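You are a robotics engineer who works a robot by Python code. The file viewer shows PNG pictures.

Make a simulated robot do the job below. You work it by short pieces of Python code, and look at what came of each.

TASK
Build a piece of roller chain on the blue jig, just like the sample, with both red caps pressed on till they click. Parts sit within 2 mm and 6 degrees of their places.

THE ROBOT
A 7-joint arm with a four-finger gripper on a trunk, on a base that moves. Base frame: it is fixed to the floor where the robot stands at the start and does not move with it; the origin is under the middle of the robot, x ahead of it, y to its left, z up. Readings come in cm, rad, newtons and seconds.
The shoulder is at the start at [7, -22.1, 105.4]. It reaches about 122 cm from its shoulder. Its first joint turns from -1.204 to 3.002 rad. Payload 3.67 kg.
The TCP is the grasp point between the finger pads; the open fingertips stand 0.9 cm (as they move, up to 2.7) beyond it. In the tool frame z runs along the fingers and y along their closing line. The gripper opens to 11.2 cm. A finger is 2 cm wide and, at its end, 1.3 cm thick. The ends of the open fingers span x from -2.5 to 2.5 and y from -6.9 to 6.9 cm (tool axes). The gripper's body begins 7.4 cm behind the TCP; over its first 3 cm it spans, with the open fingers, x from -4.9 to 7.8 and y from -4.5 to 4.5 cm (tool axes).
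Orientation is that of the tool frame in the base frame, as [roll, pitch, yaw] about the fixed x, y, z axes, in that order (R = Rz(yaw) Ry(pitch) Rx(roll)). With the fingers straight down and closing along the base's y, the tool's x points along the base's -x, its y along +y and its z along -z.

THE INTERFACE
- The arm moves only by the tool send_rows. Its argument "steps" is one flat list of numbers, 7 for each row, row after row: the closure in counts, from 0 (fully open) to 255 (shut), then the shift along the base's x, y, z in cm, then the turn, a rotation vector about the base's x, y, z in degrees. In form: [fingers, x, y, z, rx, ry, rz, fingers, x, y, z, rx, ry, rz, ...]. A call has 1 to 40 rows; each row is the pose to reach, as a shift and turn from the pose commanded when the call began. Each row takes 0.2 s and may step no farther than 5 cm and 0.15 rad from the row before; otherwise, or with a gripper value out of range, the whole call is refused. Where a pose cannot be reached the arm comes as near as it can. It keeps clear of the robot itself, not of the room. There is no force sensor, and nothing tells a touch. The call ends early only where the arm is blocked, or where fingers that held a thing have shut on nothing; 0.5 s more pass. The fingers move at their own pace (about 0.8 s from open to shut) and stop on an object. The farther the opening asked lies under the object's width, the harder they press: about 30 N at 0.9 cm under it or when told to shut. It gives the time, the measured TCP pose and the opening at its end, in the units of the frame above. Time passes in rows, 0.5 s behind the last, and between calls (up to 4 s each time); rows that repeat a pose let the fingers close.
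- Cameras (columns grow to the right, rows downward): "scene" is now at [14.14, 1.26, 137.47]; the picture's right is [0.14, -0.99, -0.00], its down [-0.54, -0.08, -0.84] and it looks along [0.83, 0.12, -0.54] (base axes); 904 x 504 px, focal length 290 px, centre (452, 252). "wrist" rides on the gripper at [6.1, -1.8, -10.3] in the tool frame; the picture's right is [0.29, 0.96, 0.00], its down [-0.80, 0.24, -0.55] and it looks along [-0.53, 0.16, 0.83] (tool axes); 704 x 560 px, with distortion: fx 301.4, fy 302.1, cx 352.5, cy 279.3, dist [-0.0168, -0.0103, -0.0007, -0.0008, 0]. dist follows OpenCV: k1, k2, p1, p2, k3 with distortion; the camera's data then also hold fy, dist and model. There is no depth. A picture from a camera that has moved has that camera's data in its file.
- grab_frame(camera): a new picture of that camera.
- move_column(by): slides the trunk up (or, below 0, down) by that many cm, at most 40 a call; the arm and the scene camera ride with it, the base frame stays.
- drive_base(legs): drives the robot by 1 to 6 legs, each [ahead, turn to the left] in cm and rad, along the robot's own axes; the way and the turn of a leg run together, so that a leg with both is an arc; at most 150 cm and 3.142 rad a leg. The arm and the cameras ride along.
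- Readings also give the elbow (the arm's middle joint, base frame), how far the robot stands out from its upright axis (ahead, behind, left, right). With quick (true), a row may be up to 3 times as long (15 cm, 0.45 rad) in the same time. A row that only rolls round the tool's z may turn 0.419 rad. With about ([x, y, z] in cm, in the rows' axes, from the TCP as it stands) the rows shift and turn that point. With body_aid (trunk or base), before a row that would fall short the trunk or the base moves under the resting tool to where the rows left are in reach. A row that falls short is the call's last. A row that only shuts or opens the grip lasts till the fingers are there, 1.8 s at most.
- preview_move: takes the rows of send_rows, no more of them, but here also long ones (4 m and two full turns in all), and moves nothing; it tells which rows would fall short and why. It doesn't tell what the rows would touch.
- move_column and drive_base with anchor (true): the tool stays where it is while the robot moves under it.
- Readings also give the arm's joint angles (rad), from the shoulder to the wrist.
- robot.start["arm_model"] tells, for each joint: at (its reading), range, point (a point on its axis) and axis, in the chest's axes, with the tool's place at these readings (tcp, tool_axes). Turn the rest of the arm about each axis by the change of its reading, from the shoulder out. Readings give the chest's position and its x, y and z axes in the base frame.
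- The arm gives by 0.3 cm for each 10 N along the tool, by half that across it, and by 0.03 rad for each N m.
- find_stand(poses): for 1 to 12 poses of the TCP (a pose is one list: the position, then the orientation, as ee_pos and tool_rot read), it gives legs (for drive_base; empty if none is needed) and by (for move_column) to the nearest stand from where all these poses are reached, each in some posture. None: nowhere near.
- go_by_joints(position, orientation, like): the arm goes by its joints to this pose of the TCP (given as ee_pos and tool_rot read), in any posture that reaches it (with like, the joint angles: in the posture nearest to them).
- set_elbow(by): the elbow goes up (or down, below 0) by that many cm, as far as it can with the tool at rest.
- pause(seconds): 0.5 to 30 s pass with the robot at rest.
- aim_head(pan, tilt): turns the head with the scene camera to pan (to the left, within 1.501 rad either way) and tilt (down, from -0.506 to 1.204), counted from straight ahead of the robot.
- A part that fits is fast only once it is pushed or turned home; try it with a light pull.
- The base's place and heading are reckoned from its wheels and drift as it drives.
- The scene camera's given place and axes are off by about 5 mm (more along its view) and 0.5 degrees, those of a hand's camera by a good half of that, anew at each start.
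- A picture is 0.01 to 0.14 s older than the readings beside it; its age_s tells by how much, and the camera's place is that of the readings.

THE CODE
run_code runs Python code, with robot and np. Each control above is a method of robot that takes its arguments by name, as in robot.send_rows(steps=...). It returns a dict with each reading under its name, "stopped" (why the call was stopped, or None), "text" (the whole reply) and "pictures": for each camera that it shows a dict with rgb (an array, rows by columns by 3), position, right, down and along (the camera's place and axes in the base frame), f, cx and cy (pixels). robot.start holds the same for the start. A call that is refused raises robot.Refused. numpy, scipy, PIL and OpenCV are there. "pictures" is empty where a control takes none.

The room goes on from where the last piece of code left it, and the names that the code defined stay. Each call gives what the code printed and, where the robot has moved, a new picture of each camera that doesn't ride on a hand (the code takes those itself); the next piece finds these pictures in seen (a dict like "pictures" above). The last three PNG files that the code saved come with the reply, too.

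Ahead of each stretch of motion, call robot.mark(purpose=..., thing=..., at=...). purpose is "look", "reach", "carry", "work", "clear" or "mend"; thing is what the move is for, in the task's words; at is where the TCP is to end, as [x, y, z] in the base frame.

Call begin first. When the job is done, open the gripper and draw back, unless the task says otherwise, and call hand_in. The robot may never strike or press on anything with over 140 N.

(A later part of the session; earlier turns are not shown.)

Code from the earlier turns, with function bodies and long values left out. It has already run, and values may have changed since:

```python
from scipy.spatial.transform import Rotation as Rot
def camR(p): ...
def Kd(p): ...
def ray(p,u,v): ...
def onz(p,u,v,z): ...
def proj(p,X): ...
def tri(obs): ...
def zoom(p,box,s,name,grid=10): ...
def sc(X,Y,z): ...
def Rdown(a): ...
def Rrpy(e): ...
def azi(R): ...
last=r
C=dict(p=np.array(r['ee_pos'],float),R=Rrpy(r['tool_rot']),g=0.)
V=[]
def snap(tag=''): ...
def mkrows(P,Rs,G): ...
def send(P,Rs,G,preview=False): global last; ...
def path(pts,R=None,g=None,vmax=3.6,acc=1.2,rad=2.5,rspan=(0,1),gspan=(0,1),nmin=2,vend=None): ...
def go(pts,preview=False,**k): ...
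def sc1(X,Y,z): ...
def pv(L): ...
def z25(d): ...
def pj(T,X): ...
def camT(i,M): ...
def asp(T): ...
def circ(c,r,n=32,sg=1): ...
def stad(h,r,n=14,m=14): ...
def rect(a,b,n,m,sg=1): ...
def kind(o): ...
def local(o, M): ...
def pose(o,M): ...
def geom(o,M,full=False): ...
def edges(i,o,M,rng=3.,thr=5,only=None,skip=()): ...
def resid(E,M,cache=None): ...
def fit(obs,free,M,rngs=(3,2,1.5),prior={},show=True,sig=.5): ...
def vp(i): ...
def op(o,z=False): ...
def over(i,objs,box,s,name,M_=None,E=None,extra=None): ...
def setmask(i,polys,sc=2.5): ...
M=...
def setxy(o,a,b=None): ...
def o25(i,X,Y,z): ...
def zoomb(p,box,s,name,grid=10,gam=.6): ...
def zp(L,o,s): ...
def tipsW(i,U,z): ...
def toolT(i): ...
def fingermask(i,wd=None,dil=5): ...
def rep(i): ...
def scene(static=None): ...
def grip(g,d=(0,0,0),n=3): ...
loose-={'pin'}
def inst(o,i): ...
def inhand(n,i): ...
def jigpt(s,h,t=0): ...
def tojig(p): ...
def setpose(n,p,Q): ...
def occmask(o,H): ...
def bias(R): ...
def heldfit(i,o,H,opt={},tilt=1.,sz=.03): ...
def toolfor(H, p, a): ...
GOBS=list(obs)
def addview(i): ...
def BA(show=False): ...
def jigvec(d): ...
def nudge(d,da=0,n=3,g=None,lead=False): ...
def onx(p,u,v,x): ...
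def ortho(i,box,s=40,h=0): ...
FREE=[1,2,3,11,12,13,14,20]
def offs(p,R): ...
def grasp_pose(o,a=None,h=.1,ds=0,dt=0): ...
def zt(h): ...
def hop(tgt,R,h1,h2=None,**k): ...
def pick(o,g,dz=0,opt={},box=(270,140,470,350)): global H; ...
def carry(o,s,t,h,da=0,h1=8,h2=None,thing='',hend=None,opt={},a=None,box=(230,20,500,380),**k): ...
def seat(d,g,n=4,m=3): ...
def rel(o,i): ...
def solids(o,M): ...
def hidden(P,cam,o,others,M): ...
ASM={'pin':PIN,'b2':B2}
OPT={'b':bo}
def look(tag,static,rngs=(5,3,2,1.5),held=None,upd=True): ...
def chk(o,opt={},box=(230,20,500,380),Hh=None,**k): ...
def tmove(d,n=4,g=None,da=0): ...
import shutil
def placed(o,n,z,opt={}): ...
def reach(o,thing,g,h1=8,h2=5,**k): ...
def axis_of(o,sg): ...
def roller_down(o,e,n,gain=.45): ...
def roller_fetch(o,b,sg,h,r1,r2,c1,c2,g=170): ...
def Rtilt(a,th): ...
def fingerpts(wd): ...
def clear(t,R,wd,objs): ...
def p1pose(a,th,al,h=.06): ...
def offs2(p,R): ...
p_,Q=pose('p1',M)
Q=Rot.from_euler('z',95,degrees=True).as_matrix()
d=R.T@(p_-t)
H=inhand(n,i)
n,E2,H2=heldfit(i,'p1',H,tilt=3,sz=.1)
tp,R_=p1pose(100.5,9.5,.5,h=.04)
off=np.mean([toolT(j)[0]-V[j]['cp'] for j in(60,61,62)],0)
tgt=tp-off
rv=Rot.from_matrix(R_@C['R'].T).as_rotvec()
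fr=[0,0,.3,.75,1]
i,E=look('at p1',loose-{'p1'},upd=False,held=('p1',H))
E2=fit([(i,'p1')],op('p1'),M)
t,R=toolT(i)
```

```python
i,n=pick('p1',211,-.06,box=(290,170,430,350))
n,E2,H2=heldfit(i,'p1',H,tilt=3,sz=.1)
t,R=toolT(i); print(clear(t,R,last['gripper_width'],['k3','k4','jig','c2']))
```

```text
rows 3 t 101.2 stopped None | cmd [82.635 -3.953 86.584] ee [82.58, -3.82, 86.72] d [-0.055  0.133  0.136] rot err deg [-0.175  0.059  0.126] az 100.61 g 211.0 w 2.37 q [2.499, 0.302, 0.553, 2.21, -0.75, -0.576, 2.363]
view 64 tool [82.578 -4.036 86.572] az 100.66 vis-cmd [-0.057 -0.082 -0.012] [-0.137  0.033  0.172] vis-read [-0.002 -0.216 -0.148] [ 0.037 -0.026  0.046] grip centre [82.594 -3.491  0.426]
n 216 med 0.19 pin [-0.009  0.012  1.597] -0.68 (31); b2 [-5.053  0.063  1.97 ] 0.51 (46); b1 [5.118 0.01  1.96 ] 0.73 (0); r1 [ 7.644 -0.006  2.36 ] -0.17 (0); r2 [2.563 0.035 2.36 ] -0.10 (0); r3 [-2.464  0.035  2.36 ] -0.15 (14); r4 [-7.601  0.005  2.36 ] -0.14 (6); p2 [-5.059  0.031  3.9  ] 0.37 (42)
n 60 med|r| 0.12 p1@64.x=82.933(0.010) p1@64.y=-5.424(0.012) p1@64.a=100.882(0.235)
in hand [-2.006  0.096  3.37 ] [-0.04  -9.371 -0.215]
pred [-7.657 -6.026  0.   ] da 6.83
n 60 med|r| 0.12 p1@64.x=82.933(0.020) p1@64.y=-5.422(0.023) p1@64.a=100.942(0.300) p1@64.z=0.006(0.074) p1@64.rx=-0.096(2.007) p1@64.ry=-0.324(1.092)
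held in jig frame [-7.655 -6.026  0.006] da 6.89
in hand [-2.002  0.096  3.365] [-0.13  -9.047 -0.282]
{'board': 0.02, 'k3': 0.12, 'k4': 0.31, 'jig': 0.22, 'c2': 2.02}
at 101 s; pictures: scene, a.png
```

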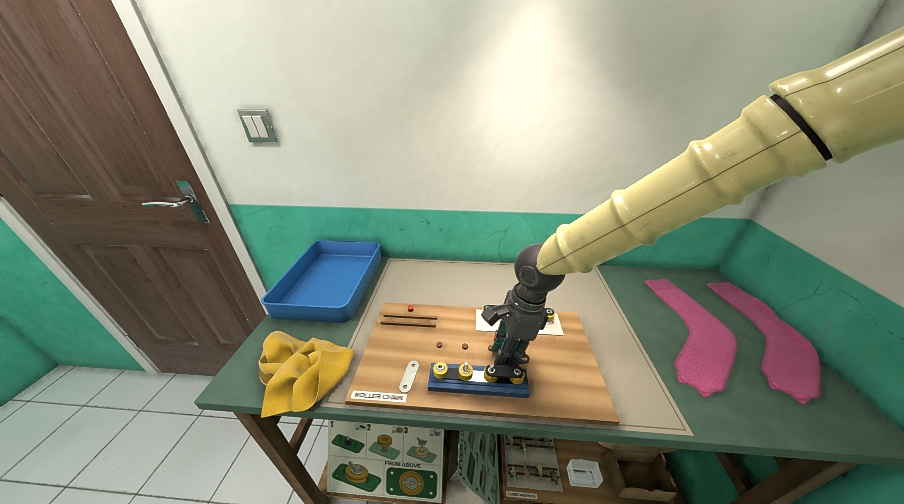

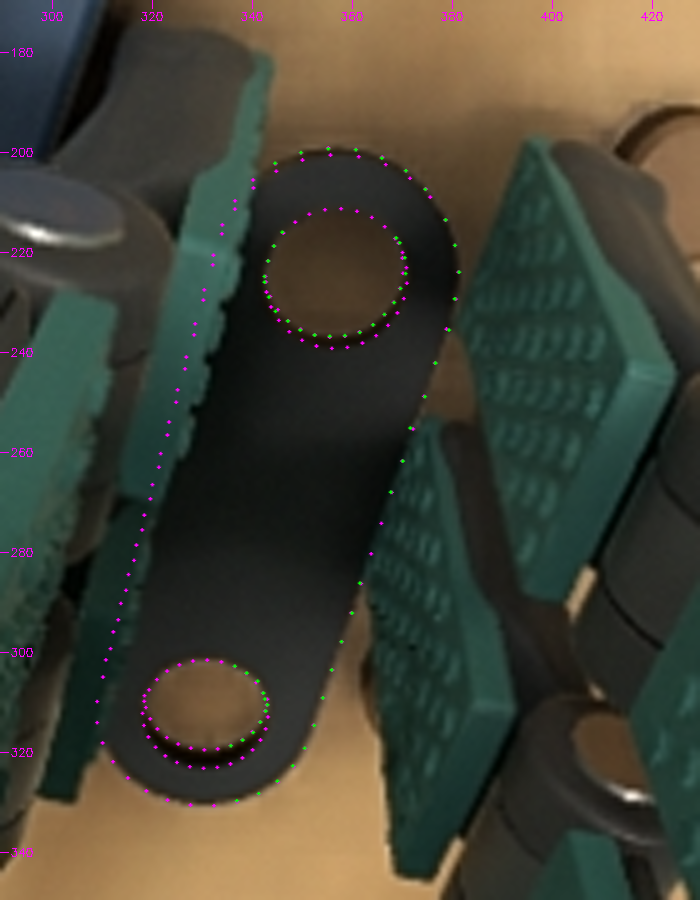

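```python
e=tojig(pose(ASM['b1'],M)[0]); da=.55; print(e)
Qt=Rot.from_euler('z',M['jig.a']+da,degrees=True).as_matrix()
R_=Qt@H[1].T; tp=jigpt(e[0],6.2,e[1])-R_@H[0]; tgt=tp-offs2(tp,R_); print(offs2(tp,R_))
robot.mark(purpose="carry",thing="second black top plate",at=list(tgt-[0,0,2.3]))
hop(tgt,R_,8.8,8.8,acc=.7)
i,n,H2=chk('p1',tilt=3,sz=.05)
```

```text
[5.118 0.01  1.96 ]
[-0.074 -0.065 -0.039]
every row is in reach
rows 12 t 104.0 stopped None | cmd [75.882  8.376 92.812] ee [75.83, 8.41, 92.8] d [-0.052  0.034 -0.012] rot err deg [-0.196 -0.106  0.083] az 94.48 g 211.0 w 2.37 q [2.62, 0.12, 0.757, 2.225, -0.569, -0.574, 2.609]
view 65 tool [75.738  8.372 92.789] az 94.41 vis-cmd [-0.144 -0.004 -0.022] [-0.258 -0.016  0.026] vis-read [-0.092 -0.038 -0.011] [-0.062  0.09  -0.057] grip centre [75.814  8.897  6.64 ]
n 183 med 0.10 pin [-0.009  0.012  1.597] -0.68 (0); b2 [-5.053  0.063  1.97 ] 0.51 (0); b1 [5.118 0.01  1.96 ] 0.73 (0); r1 [ 7.654 -0.003  2.36 ] -0.17 (3); r2 [2.563 0.035 2.36 ] -0.10 (0); r3 [-2.464  0.035  2.36 ] -0.15 (0); r4 [-7.601  0.005  2.36 ] -0.14 (0); p2 [-5.059  0.031  3.9  ] 0.37 (0)
pred [5.167 0.075 6.224] da 0.58
n 57 med|r| 0.15 p1@65.x=75.946(0.015) p1@65.y=6.942(0.020) p1@65.a=94.786(0.336) p1@65.z=6.222(0.047) p1@65.rx=-0.552(2.071) p1@65.ry=0.024(1.006)
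held in jig frame [5.172 0.07  6.222] da 0.73
in hand [-2.001  0.101  3.373] [-0.583 -9.135 -0.416]
at 104 s; pictures: scene, a.png
```

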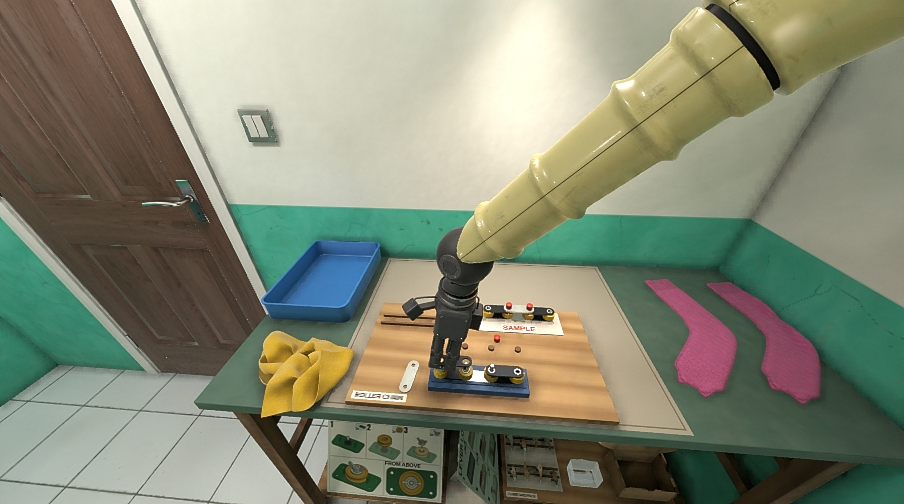

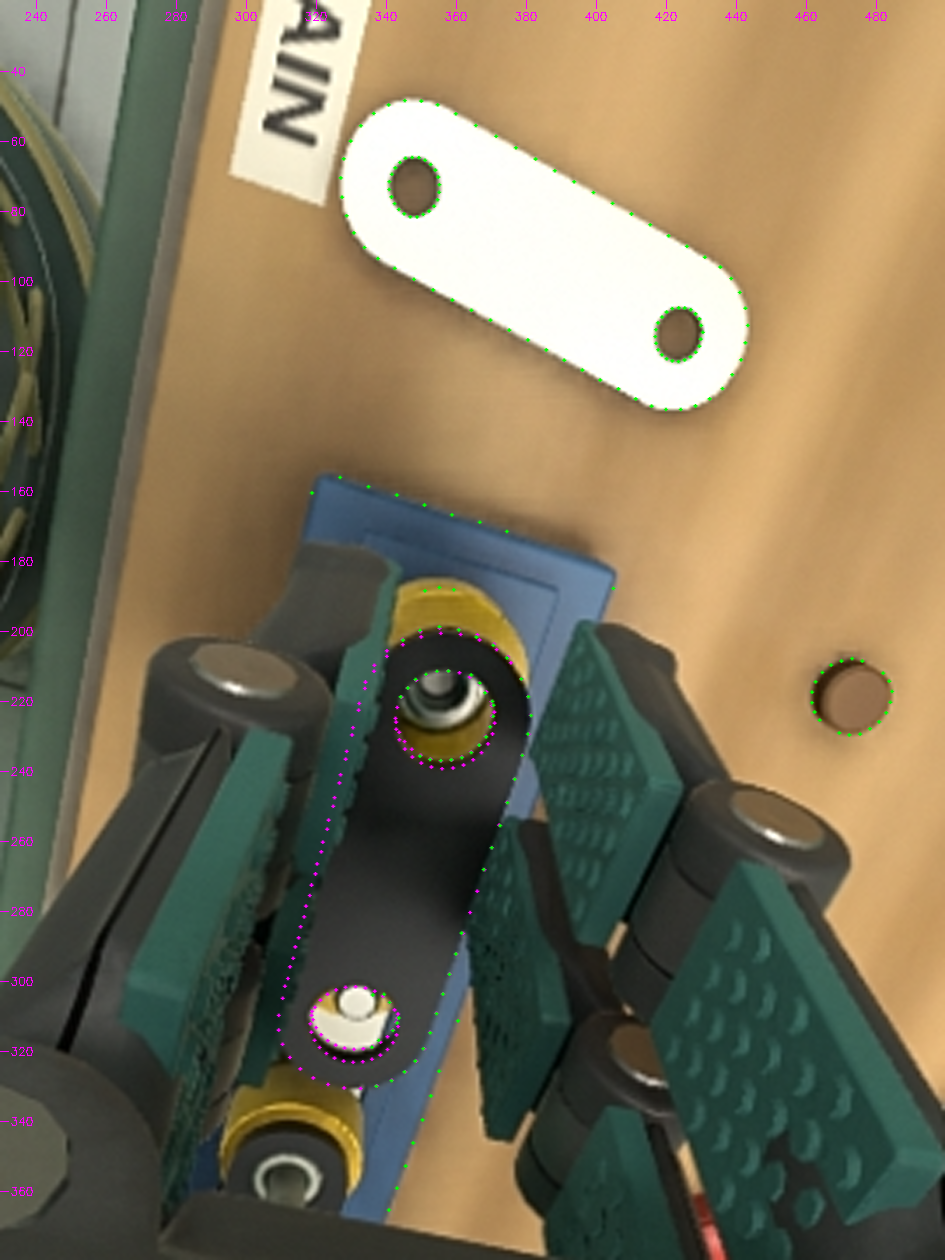

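```python
nudge([-.025,-.028,-1.76],-.05,n=5,lead=True)
i,n,H2=chk('p1',OPT['p'],tilt=2,sz=.05,box=(270,150,450,370))
```

```text
rows 5 t 105.4 stopped None | cmd [75.911  8.353 91.052] ee [75.99, 8.44, 91.04] d [ 0.079  0.087 -0.012] rot err deg [-0.196 -0.106  0.133] az 94.48 g 211.0 w 2.37 q [2.602, 0.098, 0.735, 2.231, -0.576, -0.534, 2.606]
view 66 tool [75.866  8.296 91.04 ] az 94.43 vis-cmd [-0.045 -0.058 -0.011] [-0.26  -0.033  0.098] vis-read [-0.124 -0.144  0.   ] [-0.064  0.073 -0.036] grip centre [75.943  8.821  4.891]
n 163 med 0.10 pin [-0.009  0.012  1.597] -0.68 (0); b2 [-5.053  0.063  1.97 ] 0.51 (0); b1 [5.118 0.01  1.96 ] 0.73 (0); r1 [ 7.658 -0.002  2.36 ] -0.17 (1); r2 [2.563 0.035 2.36 ] -0.10 (0); r3 [-2.464  0.035  2.36 ] -0.15 (0); r4 [-7.601  0.005  2.36 ] -0.14 (0); p2 [-5.059  0.031  3.9  ] 0.37 (0)
pred [ 5.082 -0.049  4.475] da 0.60
n 26 med|r| 0.16 p1@66.x=76.081(0.019) p1@66.y=6.822(0.024) p1@66.a=94.458(0.487) p1@66.z=4.468(0.049) p1@66.rx=0.235(1.959) p1@66.ry=-0.123(1.346)
held in jig frame [ 5.043 -0.056  4.468] da 0.41
in hand [-2.045  0.103  3.371] [ 0.192 -8.986 -0.003]
at 105 s; pictures: scene, a.png
```

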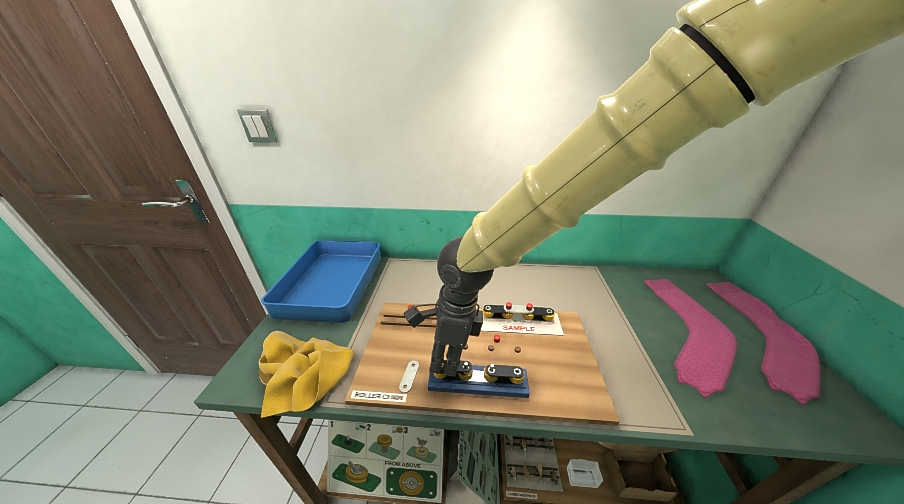

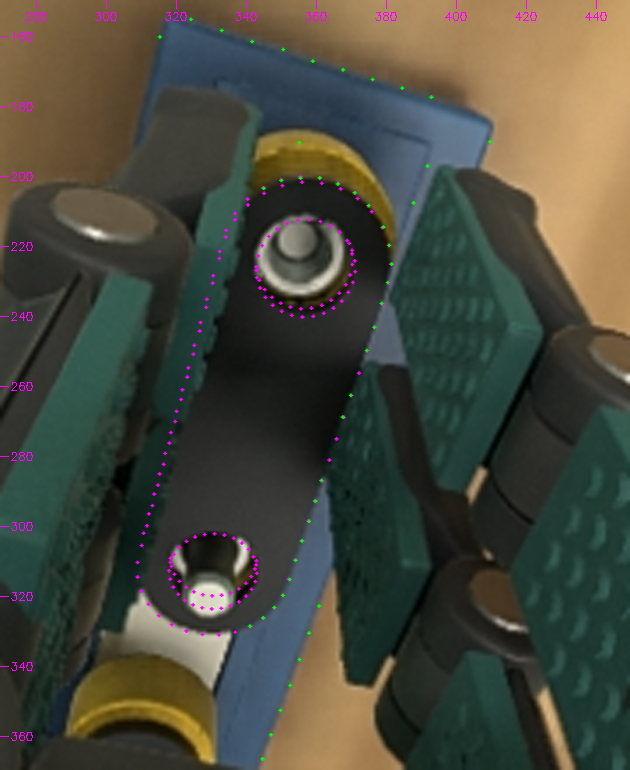

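```python
nudge([.017,.03,-.45],0,n=4,lead=True)
i,n,H2=chk('p1',OPT['p'],tilt=2,sz=.05,box=(270,150,450,370))
zoomb(V[i],(290,170,430,350),6,'b.png',gam=.7)
```

```text
rows 4 t 106.4 stopped None | cmd [75.88   8.368 90.602] ee [75.9, 8.49, 90.75] d [0.02  0.122 0.148] rot err deg [-0.196 -0.106  0.133] az 94.48 g 211.0 w 2.37 q [2.601, 0.091, 0.731, 2.234, -0.576, -0.522, 2.608]
view 67 tool [75.765  8.281 90.616] az 94.42 vis-cmd [-0.115 -0.087  0.014] [-0.272 -0.023  0.091] vis-read [-0.135 -0.209 -0.134] [-0.076  0.083 -0.042] grip centre [75.842  8.805  4.467]
n 156 med 0.08 pin [-0.009  0.012  1.597] -0.68 (1); b2 [-5.053  0.063  1.97 ] 0.51 (0); b1 [5.118 0.01  1.96 ] 0.73 (0); r1 [ 7.659 -0.001  2.36 ] -0.17 (1); r2 [2.563 0.035 2.36 ] -0.10 (0); r3 [-2.464  0.035  2.36 ] -0.15 (0); r4 [-7.601  0.005  2.36 ] -0.14 (0); p2 [-5.059  0.031  3.9  ] 0.37 (0)
pred [5.073 0.053 4.05 ] da 0.59
n 26 med|r| 0.15 p1@67.x=75.973(0.019) p1@67.y=6.801(0.024) p1@67.a=94.236(0.490) p1@67.z=4.047(0.049) p1@67.rx=0.152(1.960) p1@67.ry=0.179(1.338)
held in jig frame [5.029 0.053 4.047] da 0.18
in hand [-2.05   0.097  3.367] [ 0.081 -9.277  0.205]
at 106 s; pictures: scene, a.png, b.png
```

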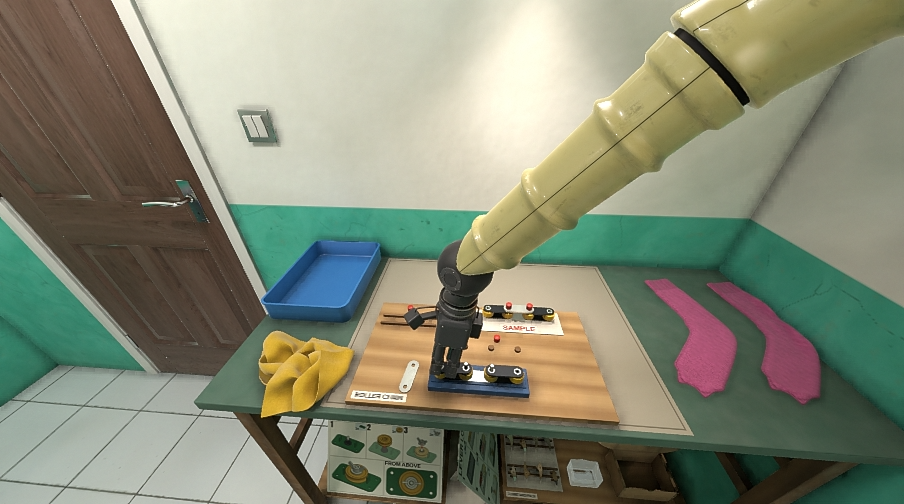

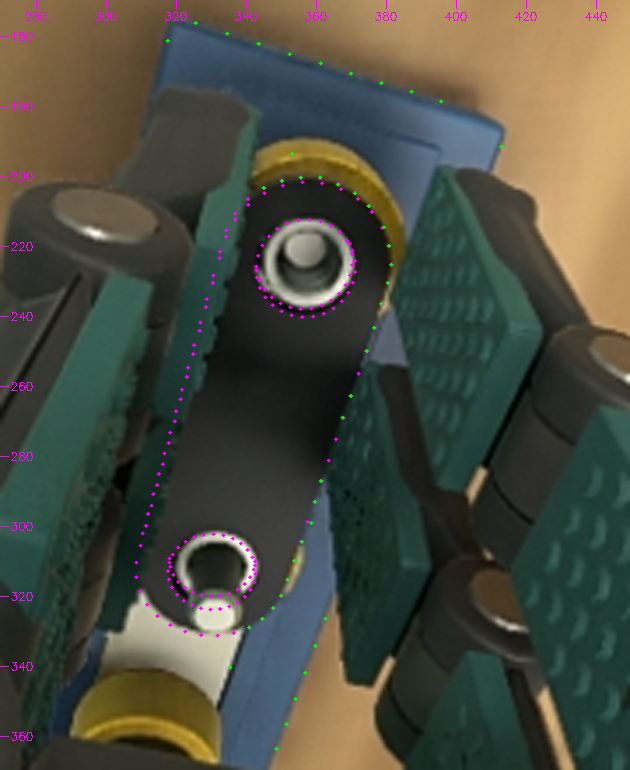

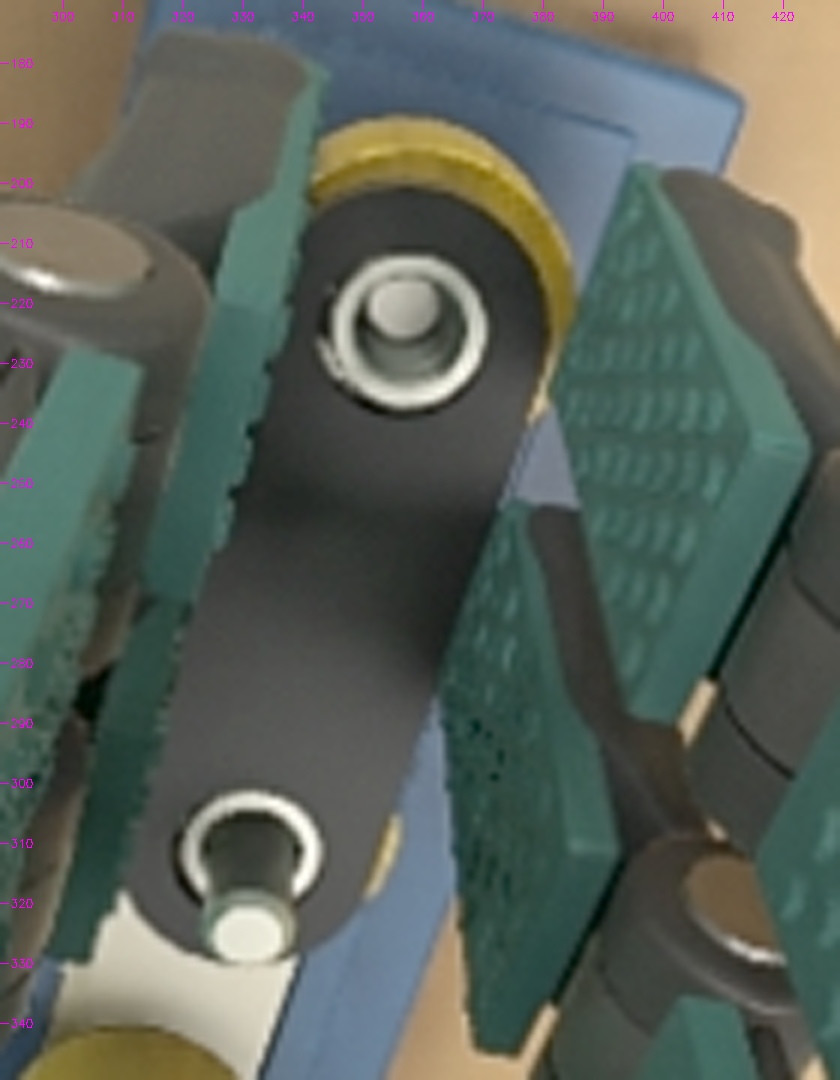

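```python
robot.mark(purpose="clear",thing="second black top plate",at=list(C['p']-[0,0,.1]))
seat([.02,-.015,-.12],178,n=1,m=3)
i,n,H2=chk('p1',OPT['p'],box=(270,150,450,370),tilt=1,sz=.2)
zoomb(V[i],(290,170,430,350),6,'b.png',gam=.7)
```

```text
rows 4 t 107.3 stopped None | cmd [75.894  8.389 90.482] ee [75.93, 8.46, 90.43] d [ 0.036  0.071 -0.052] rot err deg [-0.253 -0.111  0.133] az 94.48 g 178.0 w 3.34 q [2.599, 0.086, 0.728, 2.232, -0.576, -0.52, 2.606]
view 68 tool [75.829  8.351 90.396] az 94.43 vis-cmd [-0.064 -0.038 -0.086] [-0.384  0.008  0.107] vis-read [-0.101 -0.109 -0.034] [-0.13   0.118 -0.027] grip centre [75.904  8.869  4.246]
n 161 med 0.11 pin [-0.009  0.014  1.597] -0.69 (3); b2 [-5.053  0.063  1.97 ] 0.51 (0); b1 [5.118 0.01  1.96 ] 0.73 (0); r1 [ 7.659 -0.001  2.36 ] -0.17 (1); r2 [2.563 0.035 2.36 ] -0.10 (0); r3 [-2.464  0.035  2.36 ] -0.15 (0); r4 [-7.601  0.005  2.36 ] -0.14 (0); p2 [-5.059  0.031  3.9  ] 0.37 (0)
pred [ 5.132 -0.013  3.833] da 0.61
n 34 med|r| 0.15 p1@68.x=76.057(0.027) p1@68.y=6.848(0.028) p1@68.a=94.450(0.414) p1@68.z=3.845(0.109) p1@68.rx=0.052(0.992) p1@68.ry=0.327(0.874)
held in jig frame [ 5.07  -0.034  3.845] da 0.40
in hand [-2.065  0.117  3.349] [-0.042 -9.316 -0.004]
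at 107 s; pictures: scene, a.png, b.png
```

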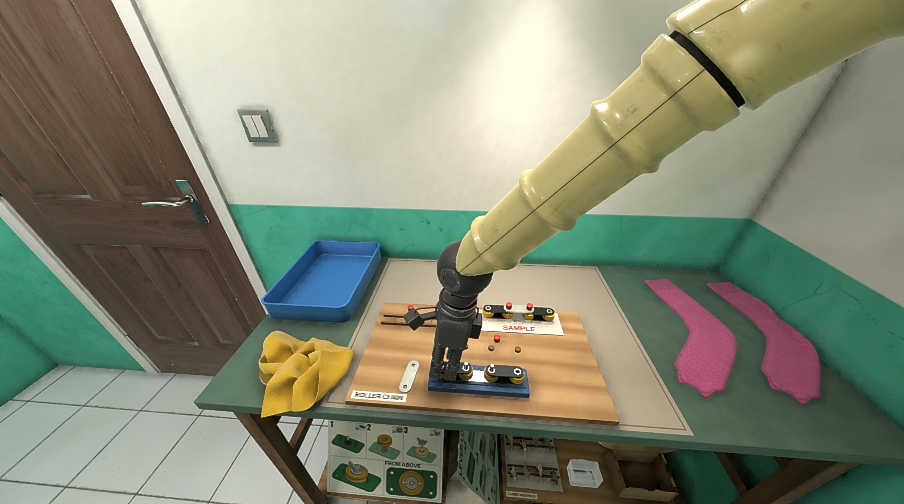

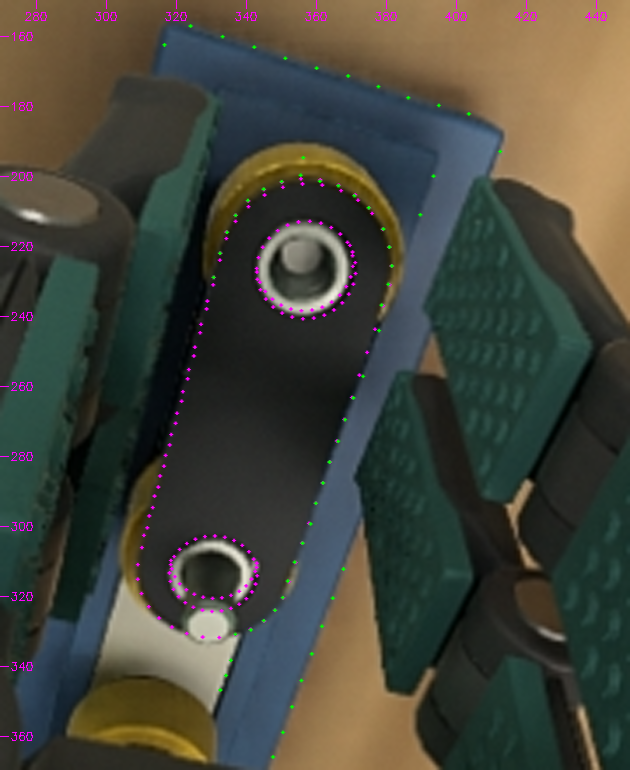

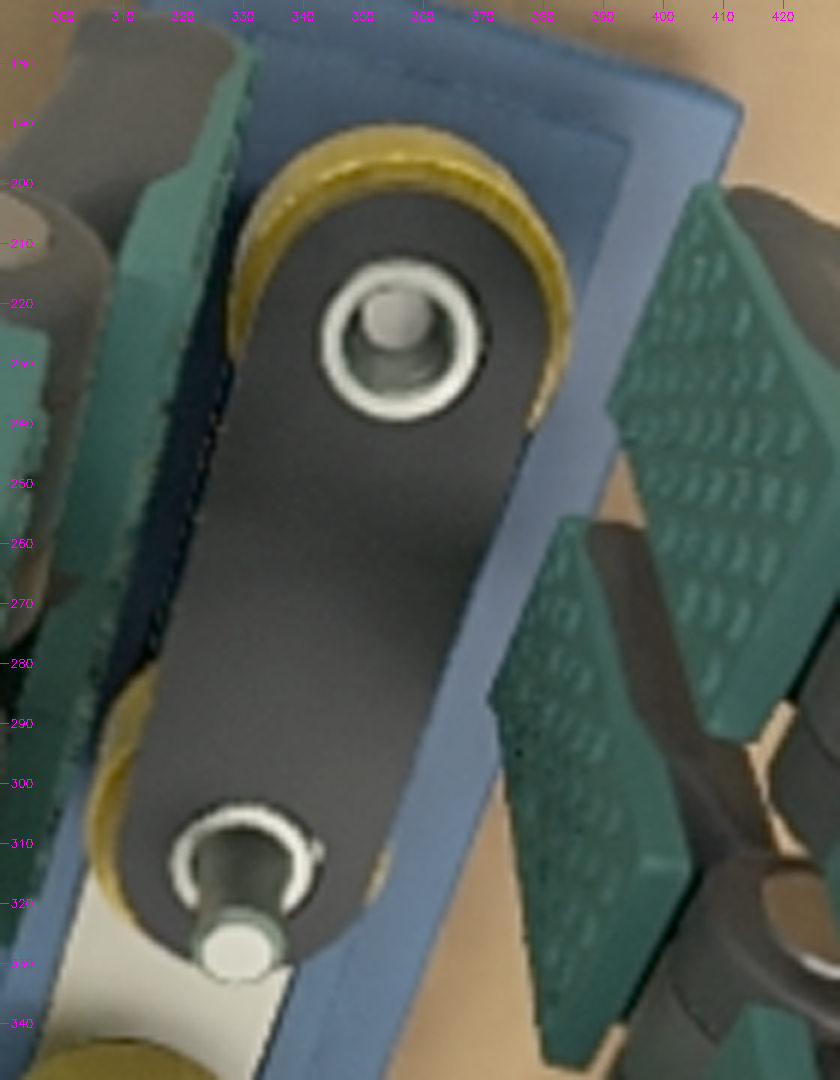

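```python
placed('p1',n,3.89,OPT['p'])
tgt,R_=grasp_pose('out',h=.1)
robot.mark(purpose="reach",thing="grey top plate",at=list(tgt))
hop(tgt,R_,8.5,7,g=178,rspan=(.1,.9))
i,E=look('at out',loose,upd=False); FREE.append(i); rel('out',i)
over(i,[],(0,0,704,400),2.5,'b.png',E=E)
```

```text
n 34 med|r| 0.18 p1@68.x=76.050(0.012) p1@68.y=6.856(0.020) p1@68.a=94.409(0.330)
p1 [ 5.079 -0.028  3.89 ] 0.35601971133148425
every row is in reach
rows 26 t 112.9 stopped None | cmd [75.523 16.002 86.346] ee [75.44, 16.07, 86.42] d [-0.083  0.068  0.074] rot err deg [ 0.164  0.218 -0.056] az 175.96 g 178.0 w 3.34 q [2.32, 0.038, 0.981, 2.093, -0.998, -0.831, 1.665]
view 69 tool [75.531 15.912 86.294] az 175.88 vis-cmd [ 0.008 -0.09  -0.052] [ 0.043  0.096 -0.135] vis-read [ 0.091 -0.158 -0.126] [-0.121 -0.122 -0.079] grip centre [75.534 16.034  0.104]
n 307 med 0.19 pin [-0.009  0.01   1.597] -0.70 (4); b2 [-5.053  0.063  1.97 ] 0.51 (0); b1 [ 5.084 -0.014  1.96 ] 0.55 (55); r1 [ 7.644 -0.011  2.36 ] -0.17 (9); r2 [2.563 0.022 2.36 ] -0.10 (5); r3 [-2.464  0.035  2.36 ] -0.15 (0); r4 [-7.601  0.005  2.36 ] -0.14 (0); p2 [-5.059  0.031  3.9  ] 0.37 (0); p1 [ 5.102 -0.041  3.89 ] 0.52 (38)
out rel. to tips [0.068 0.039 0.105] da 0.13
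at 113 s; pictures: scene, b.png
```

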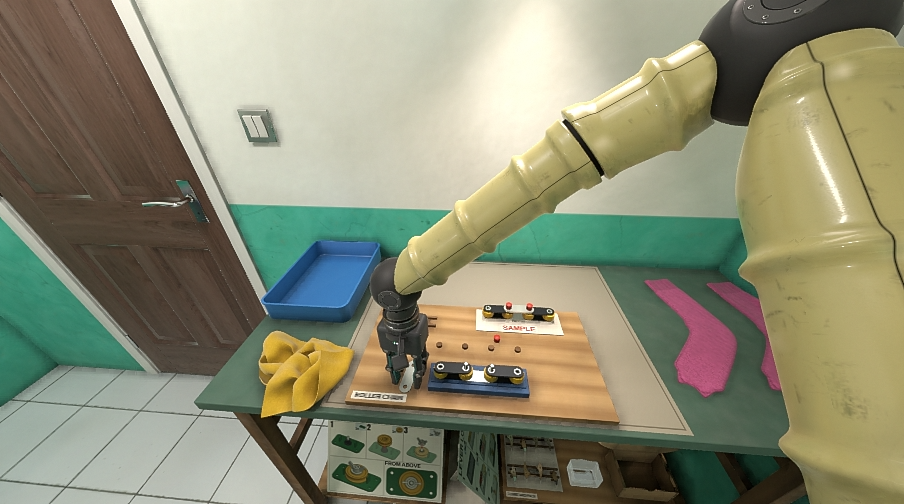

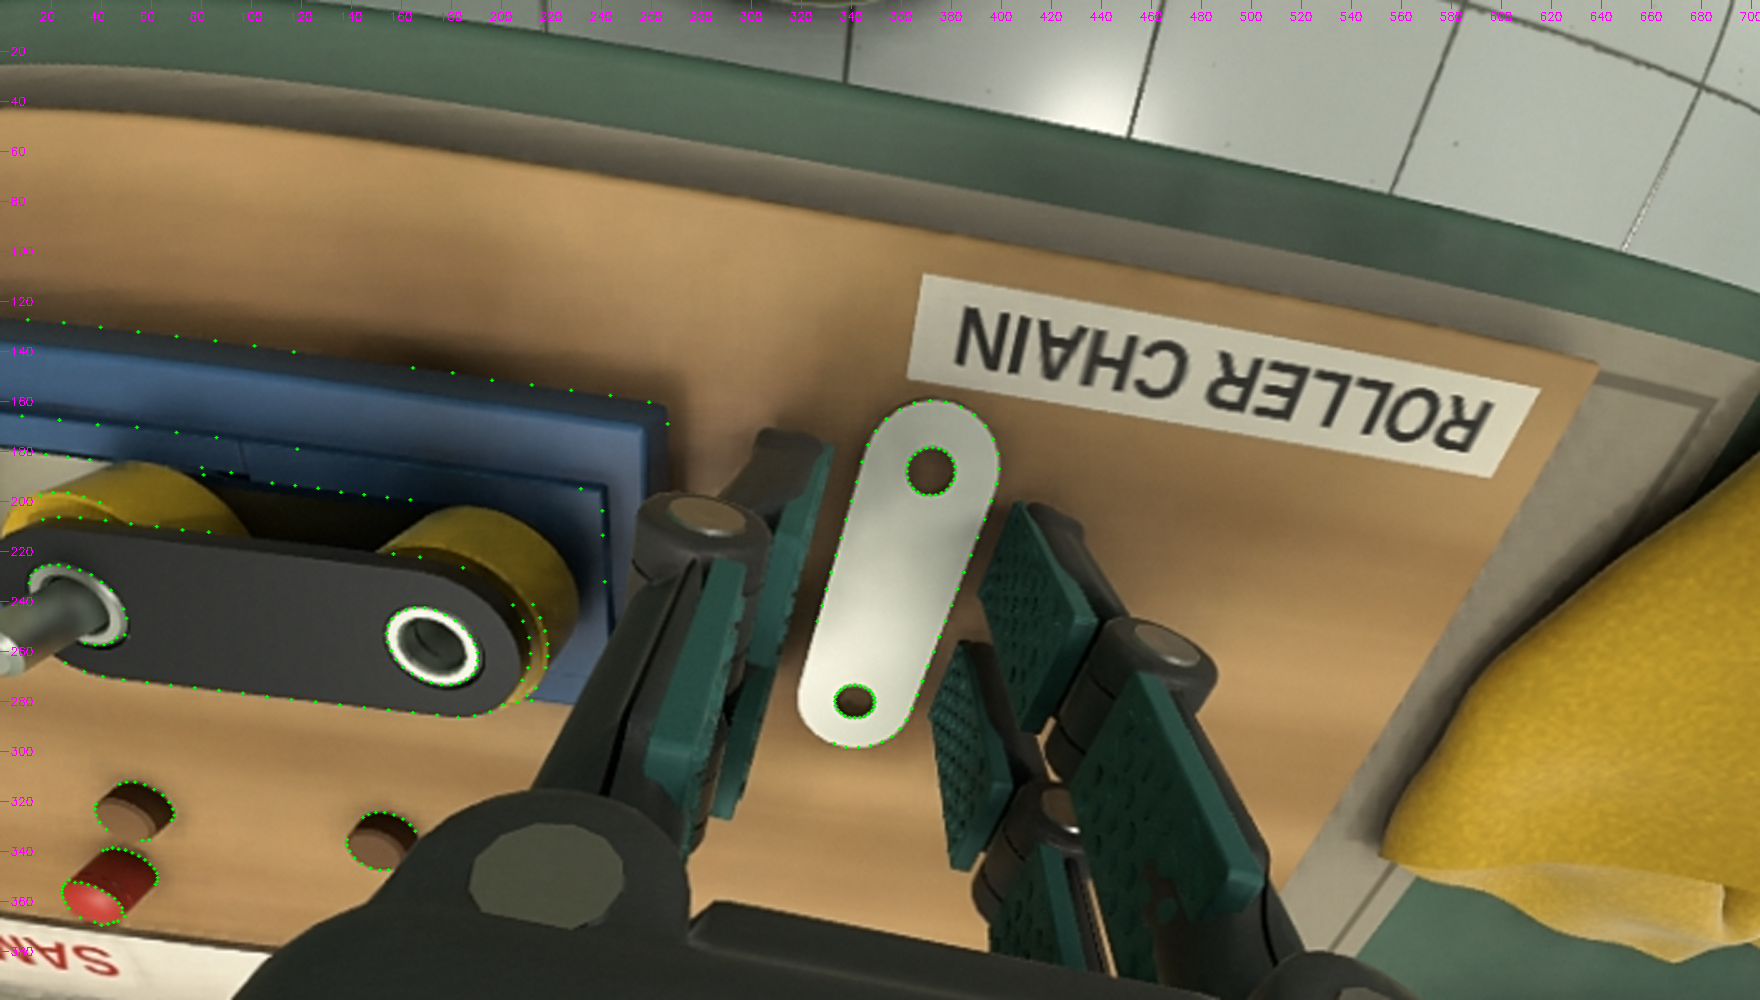

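```python
i,n=pick('out',212,-.02)
shutil.copy('a.png','b.png')
assert 2.3<last['gripper_width']<2.5
e=tojig(pose(ASM['pin'],M)[0]); da=M[ASM['pin']+'.a']-M['jig.a']; print(e,da)
i,n,H2=carry('out',e[0],e[1],6.0,da,h1=8,h2=8.5,thing="grey top plate",hend=4.3,acc=.9,rspan=(.03,.97))
```

```text
rows 3 t 114.1 stopped None | cmd [75.523 16.002 86.326] ee [75.44, 16.11, 86.43] d [-0.083  0.108  0.104] rot err deg [ 0.156  0.104 -0.056] az 175.96 g 212.0 w 2.38 q [2.321, 0.037, 0.981, 2.093, -0.998, -0.829, 1.665]
view 70 tool [75.574 15.926 86.264] az 175.88 vis-cmd [ 0.051 -0.076 -0.062] [ 0.039 -0.027 -0.127] vis-read [ 0.134 -0.184 -0.166] [-0.117 -0.131 -0.071] grip centre [75.584 16.048  0.074]
n 230 med 0.21 pin [-0.009  0.005  1.597] -0.70 (4); b2 [-5.053  0.063  1.97 ] 0.51 (0); b1 [ 5.088 -0.019  1.96 ] 0.58 (56); r1 [ 7.631 -0.008  2.36 ] -0.17 (17); r2 [2.563 0.014 2.36 ] -0.10 (6); r3 [-2.464  0.035  2.36 ] -0.15 (0); r4 [-7.601  0.005  2.36 ] -0.14 (0); p2 [-5.059  0.031  3.9  ] 0.37 (0); p1 [ 5.095 -0.043  3.89 ] 0.55 (37)
n 64 med|r| 0.20 out@70.x=75.461(0.009) out@70.y=16.024(0.011) out@70.a=175.710(0.243)
in hand [0.122 0.087 3.344] [0.041 0.024 0.174]
[-0.009  0.005  1.597] -0.7031244153381948
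every row is in reach
rows 20 t 118.4 stopped None | cmd [76.389  1.63  92.295] ee [76.38, 1.76, 92.31] d [-0.009  0.13   0.015] rot err deg [-0.341 -0.055  0.041] az 93.56 g 212.0 w 2.38 q [2.672, 0.113, 0.667, 2.257, -0.625, -0.667, 2.609]
view 71 tool [76.373  1.664 92.209] az 93.56 vis-cmd [-0.016  0.034 -0.086] [-0.326  0.006  0.033] vis-read [-0.007 -0.096 -0.101] [ 0.015  0.061 -0.008] grip centre [76.493  1.653  6.019]
n 180 med 0.17 pin [-0.009  0.005  1.597] -0.70 (0); b2 [-5.053  0.063  1.97 ] 0.51 (0); b1 [ 5.095 -0.001  1.96 ] 0.54 (35); r1 [ 7.634 -0.017  2.36 ] -0.17 (20); r2 [2.56  0.025 2.36 ] -0.10 (3); r3 [-2.464  0.035  2.36 ] -0.15 (0); r4 [-7.601 -0.004  2.36 ] -0.14 (3); p2 [-5.06   0.016  3.9  ] 0.44 (8); p1 [ 5.116 -0.025  3.89 ] 0.64 (29)
pred [-0.021 -0.07   5.945] da -0.67
n 49 med|r| 0.14 out@71.x=76.454(0.013) out@71.y=1.777(0.015) out@71.a=93.623(0.273) out@71.z=5.938(0.028) out@71.rx=0.169(0.960) out@71.ry=-0.081(0.500)
held in jig frame [-0.016 -0.072  5.938] da -0.43
in hand [0.127 0.089 3.35 ] [ 0.143  0.407 -0.068]
at 118 s; pictures: scene, b.png, a.png
```

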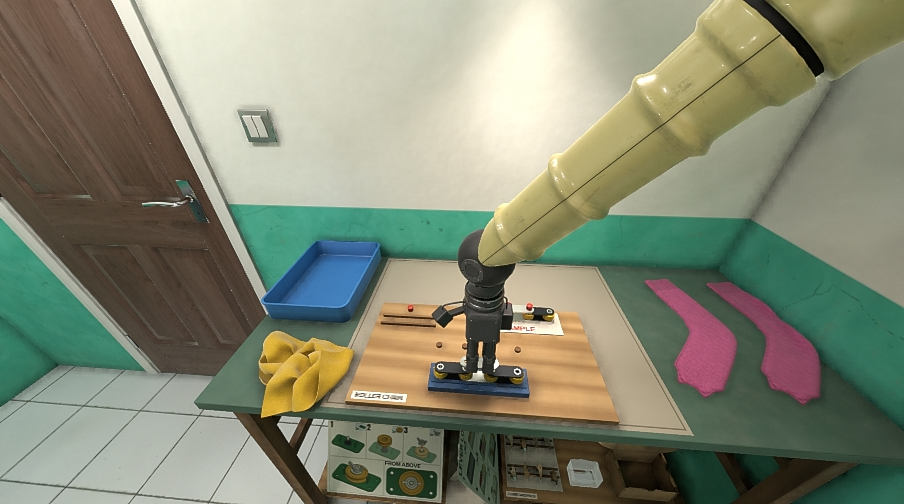

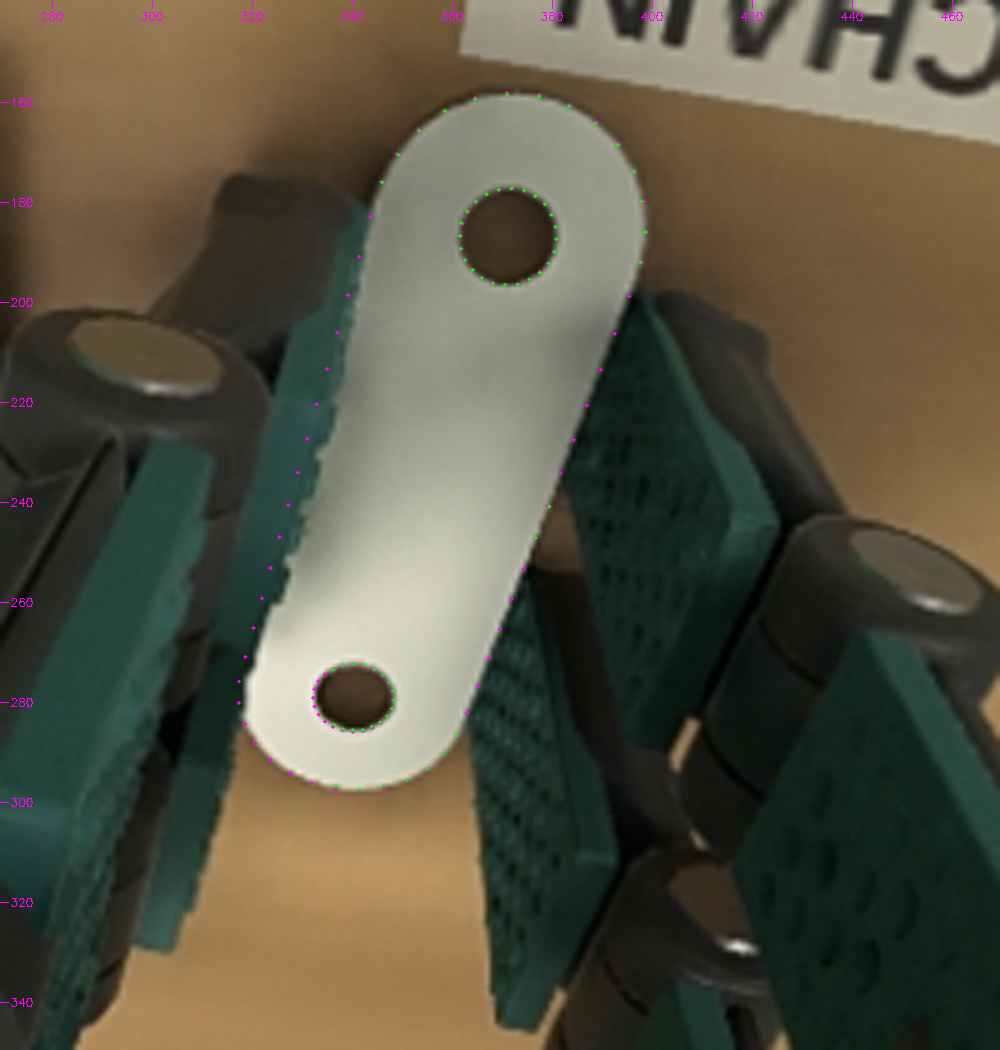

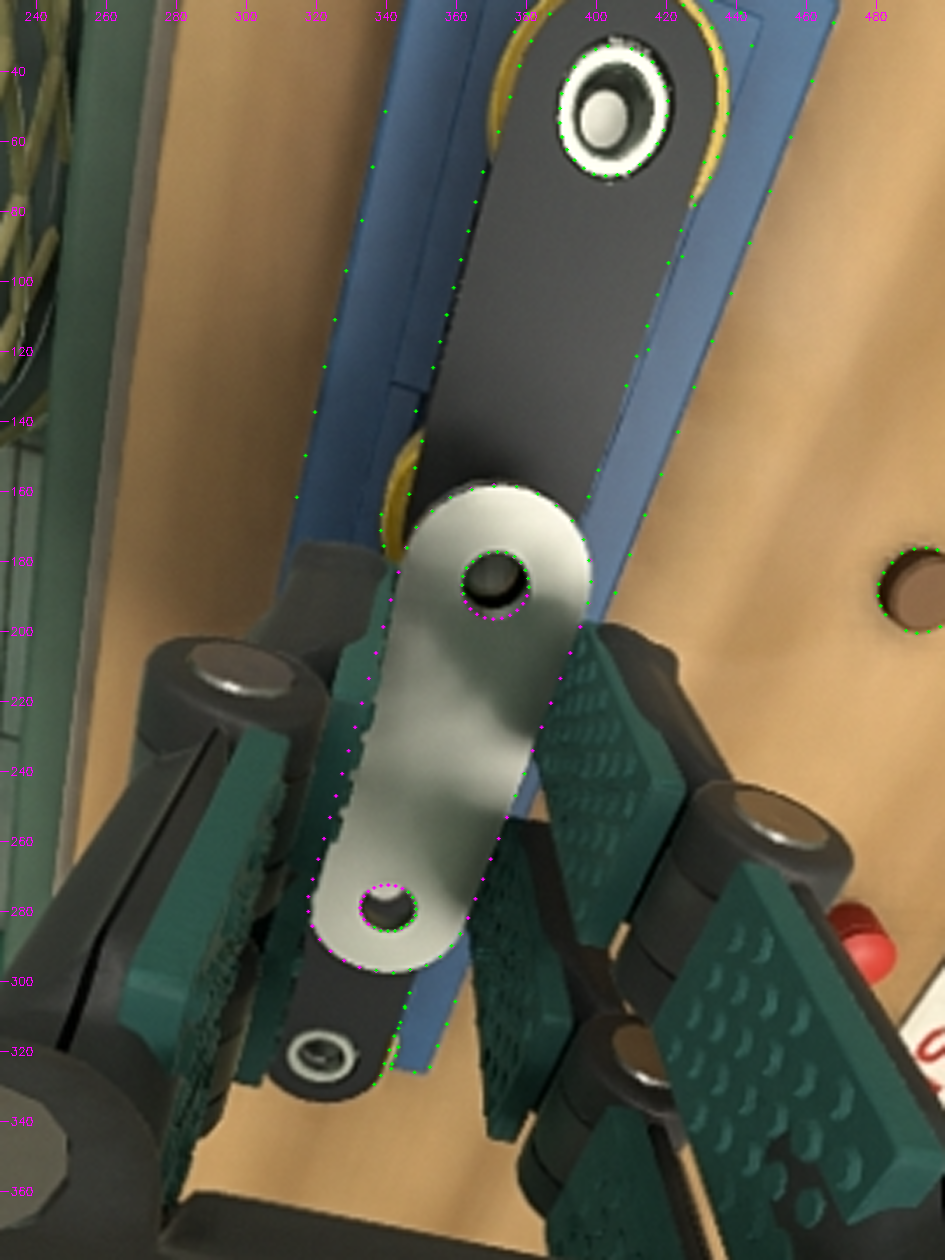

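```python
nudge([.005,.042,-.52],-.1,n=4,lead=True)
i,n,H2=chk('out',box=(270,120,450,330))
zoomb(V[i],(290,140,430,320),6,'b.png',gam=.7)
```

```text
rows 4 t 119.3 stopped None | cmd [76.347  1.632 91.775] ee [76.37, 1.52, 91.91] d [ 0.023 -0.112  0.135] rot err deg [-0.116  0.027  0.198] az 93.62 g 212.0 w 2.38 q [2.663, 0.115, 0.667, 2.26, -0.642, -0.66, 2.623]
view 72 tool [76.294  1.613 91.764] az 93.58 vis-cmd [-0.053 -0.019 -0.011] [-0.138  0.082  0.159] vis-read [-0.076  0.093 -0.146] [-0.022  0.055 -0.039] grip centre [76.409  1.613  5.574]
n 177 med 0.14 pin [-0.009  0.005  1.597] -0.70 (0); b2 [-5.053  0.063  1.97 ] 0.51 (0); b1 [5.09  0.007 1.96 ] 0.46 (36); r1 [ 7.633 -0.019  2.36 ] -0.17 (20); r2 [2.559 0.028 2.36 ] -0.10 (2); r3 [-2.464  0.035  2.36 ] -0.15 (0); r4 [-7.601 -0.014  2.36 ] -0.14 (3); p2 [-5.06   0.008  3.9  ] 0.46 (9); p1 [ 5.121 -0.019  3.89 ] 0.65 (28)
pred [-0.055  0.016  5.5  ] da -0.64
n 60 med|r| 0.16 out@72.x=76.373(0.013) out@72.y=1.740(0.015) out@72.a=93.618(0.274) out@72.z=5.494(0.028) out@72.rx=0.173(0.957) out@72.ry=-0.360(0.488)
held in jig frame [-0.047  0.012  5.494] da -0.43
in hand [0.129 0.092 3.35 ] [ 0.083  0.493 -0.037]
at 119 s; pictures: scene, a.png, b.png
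```

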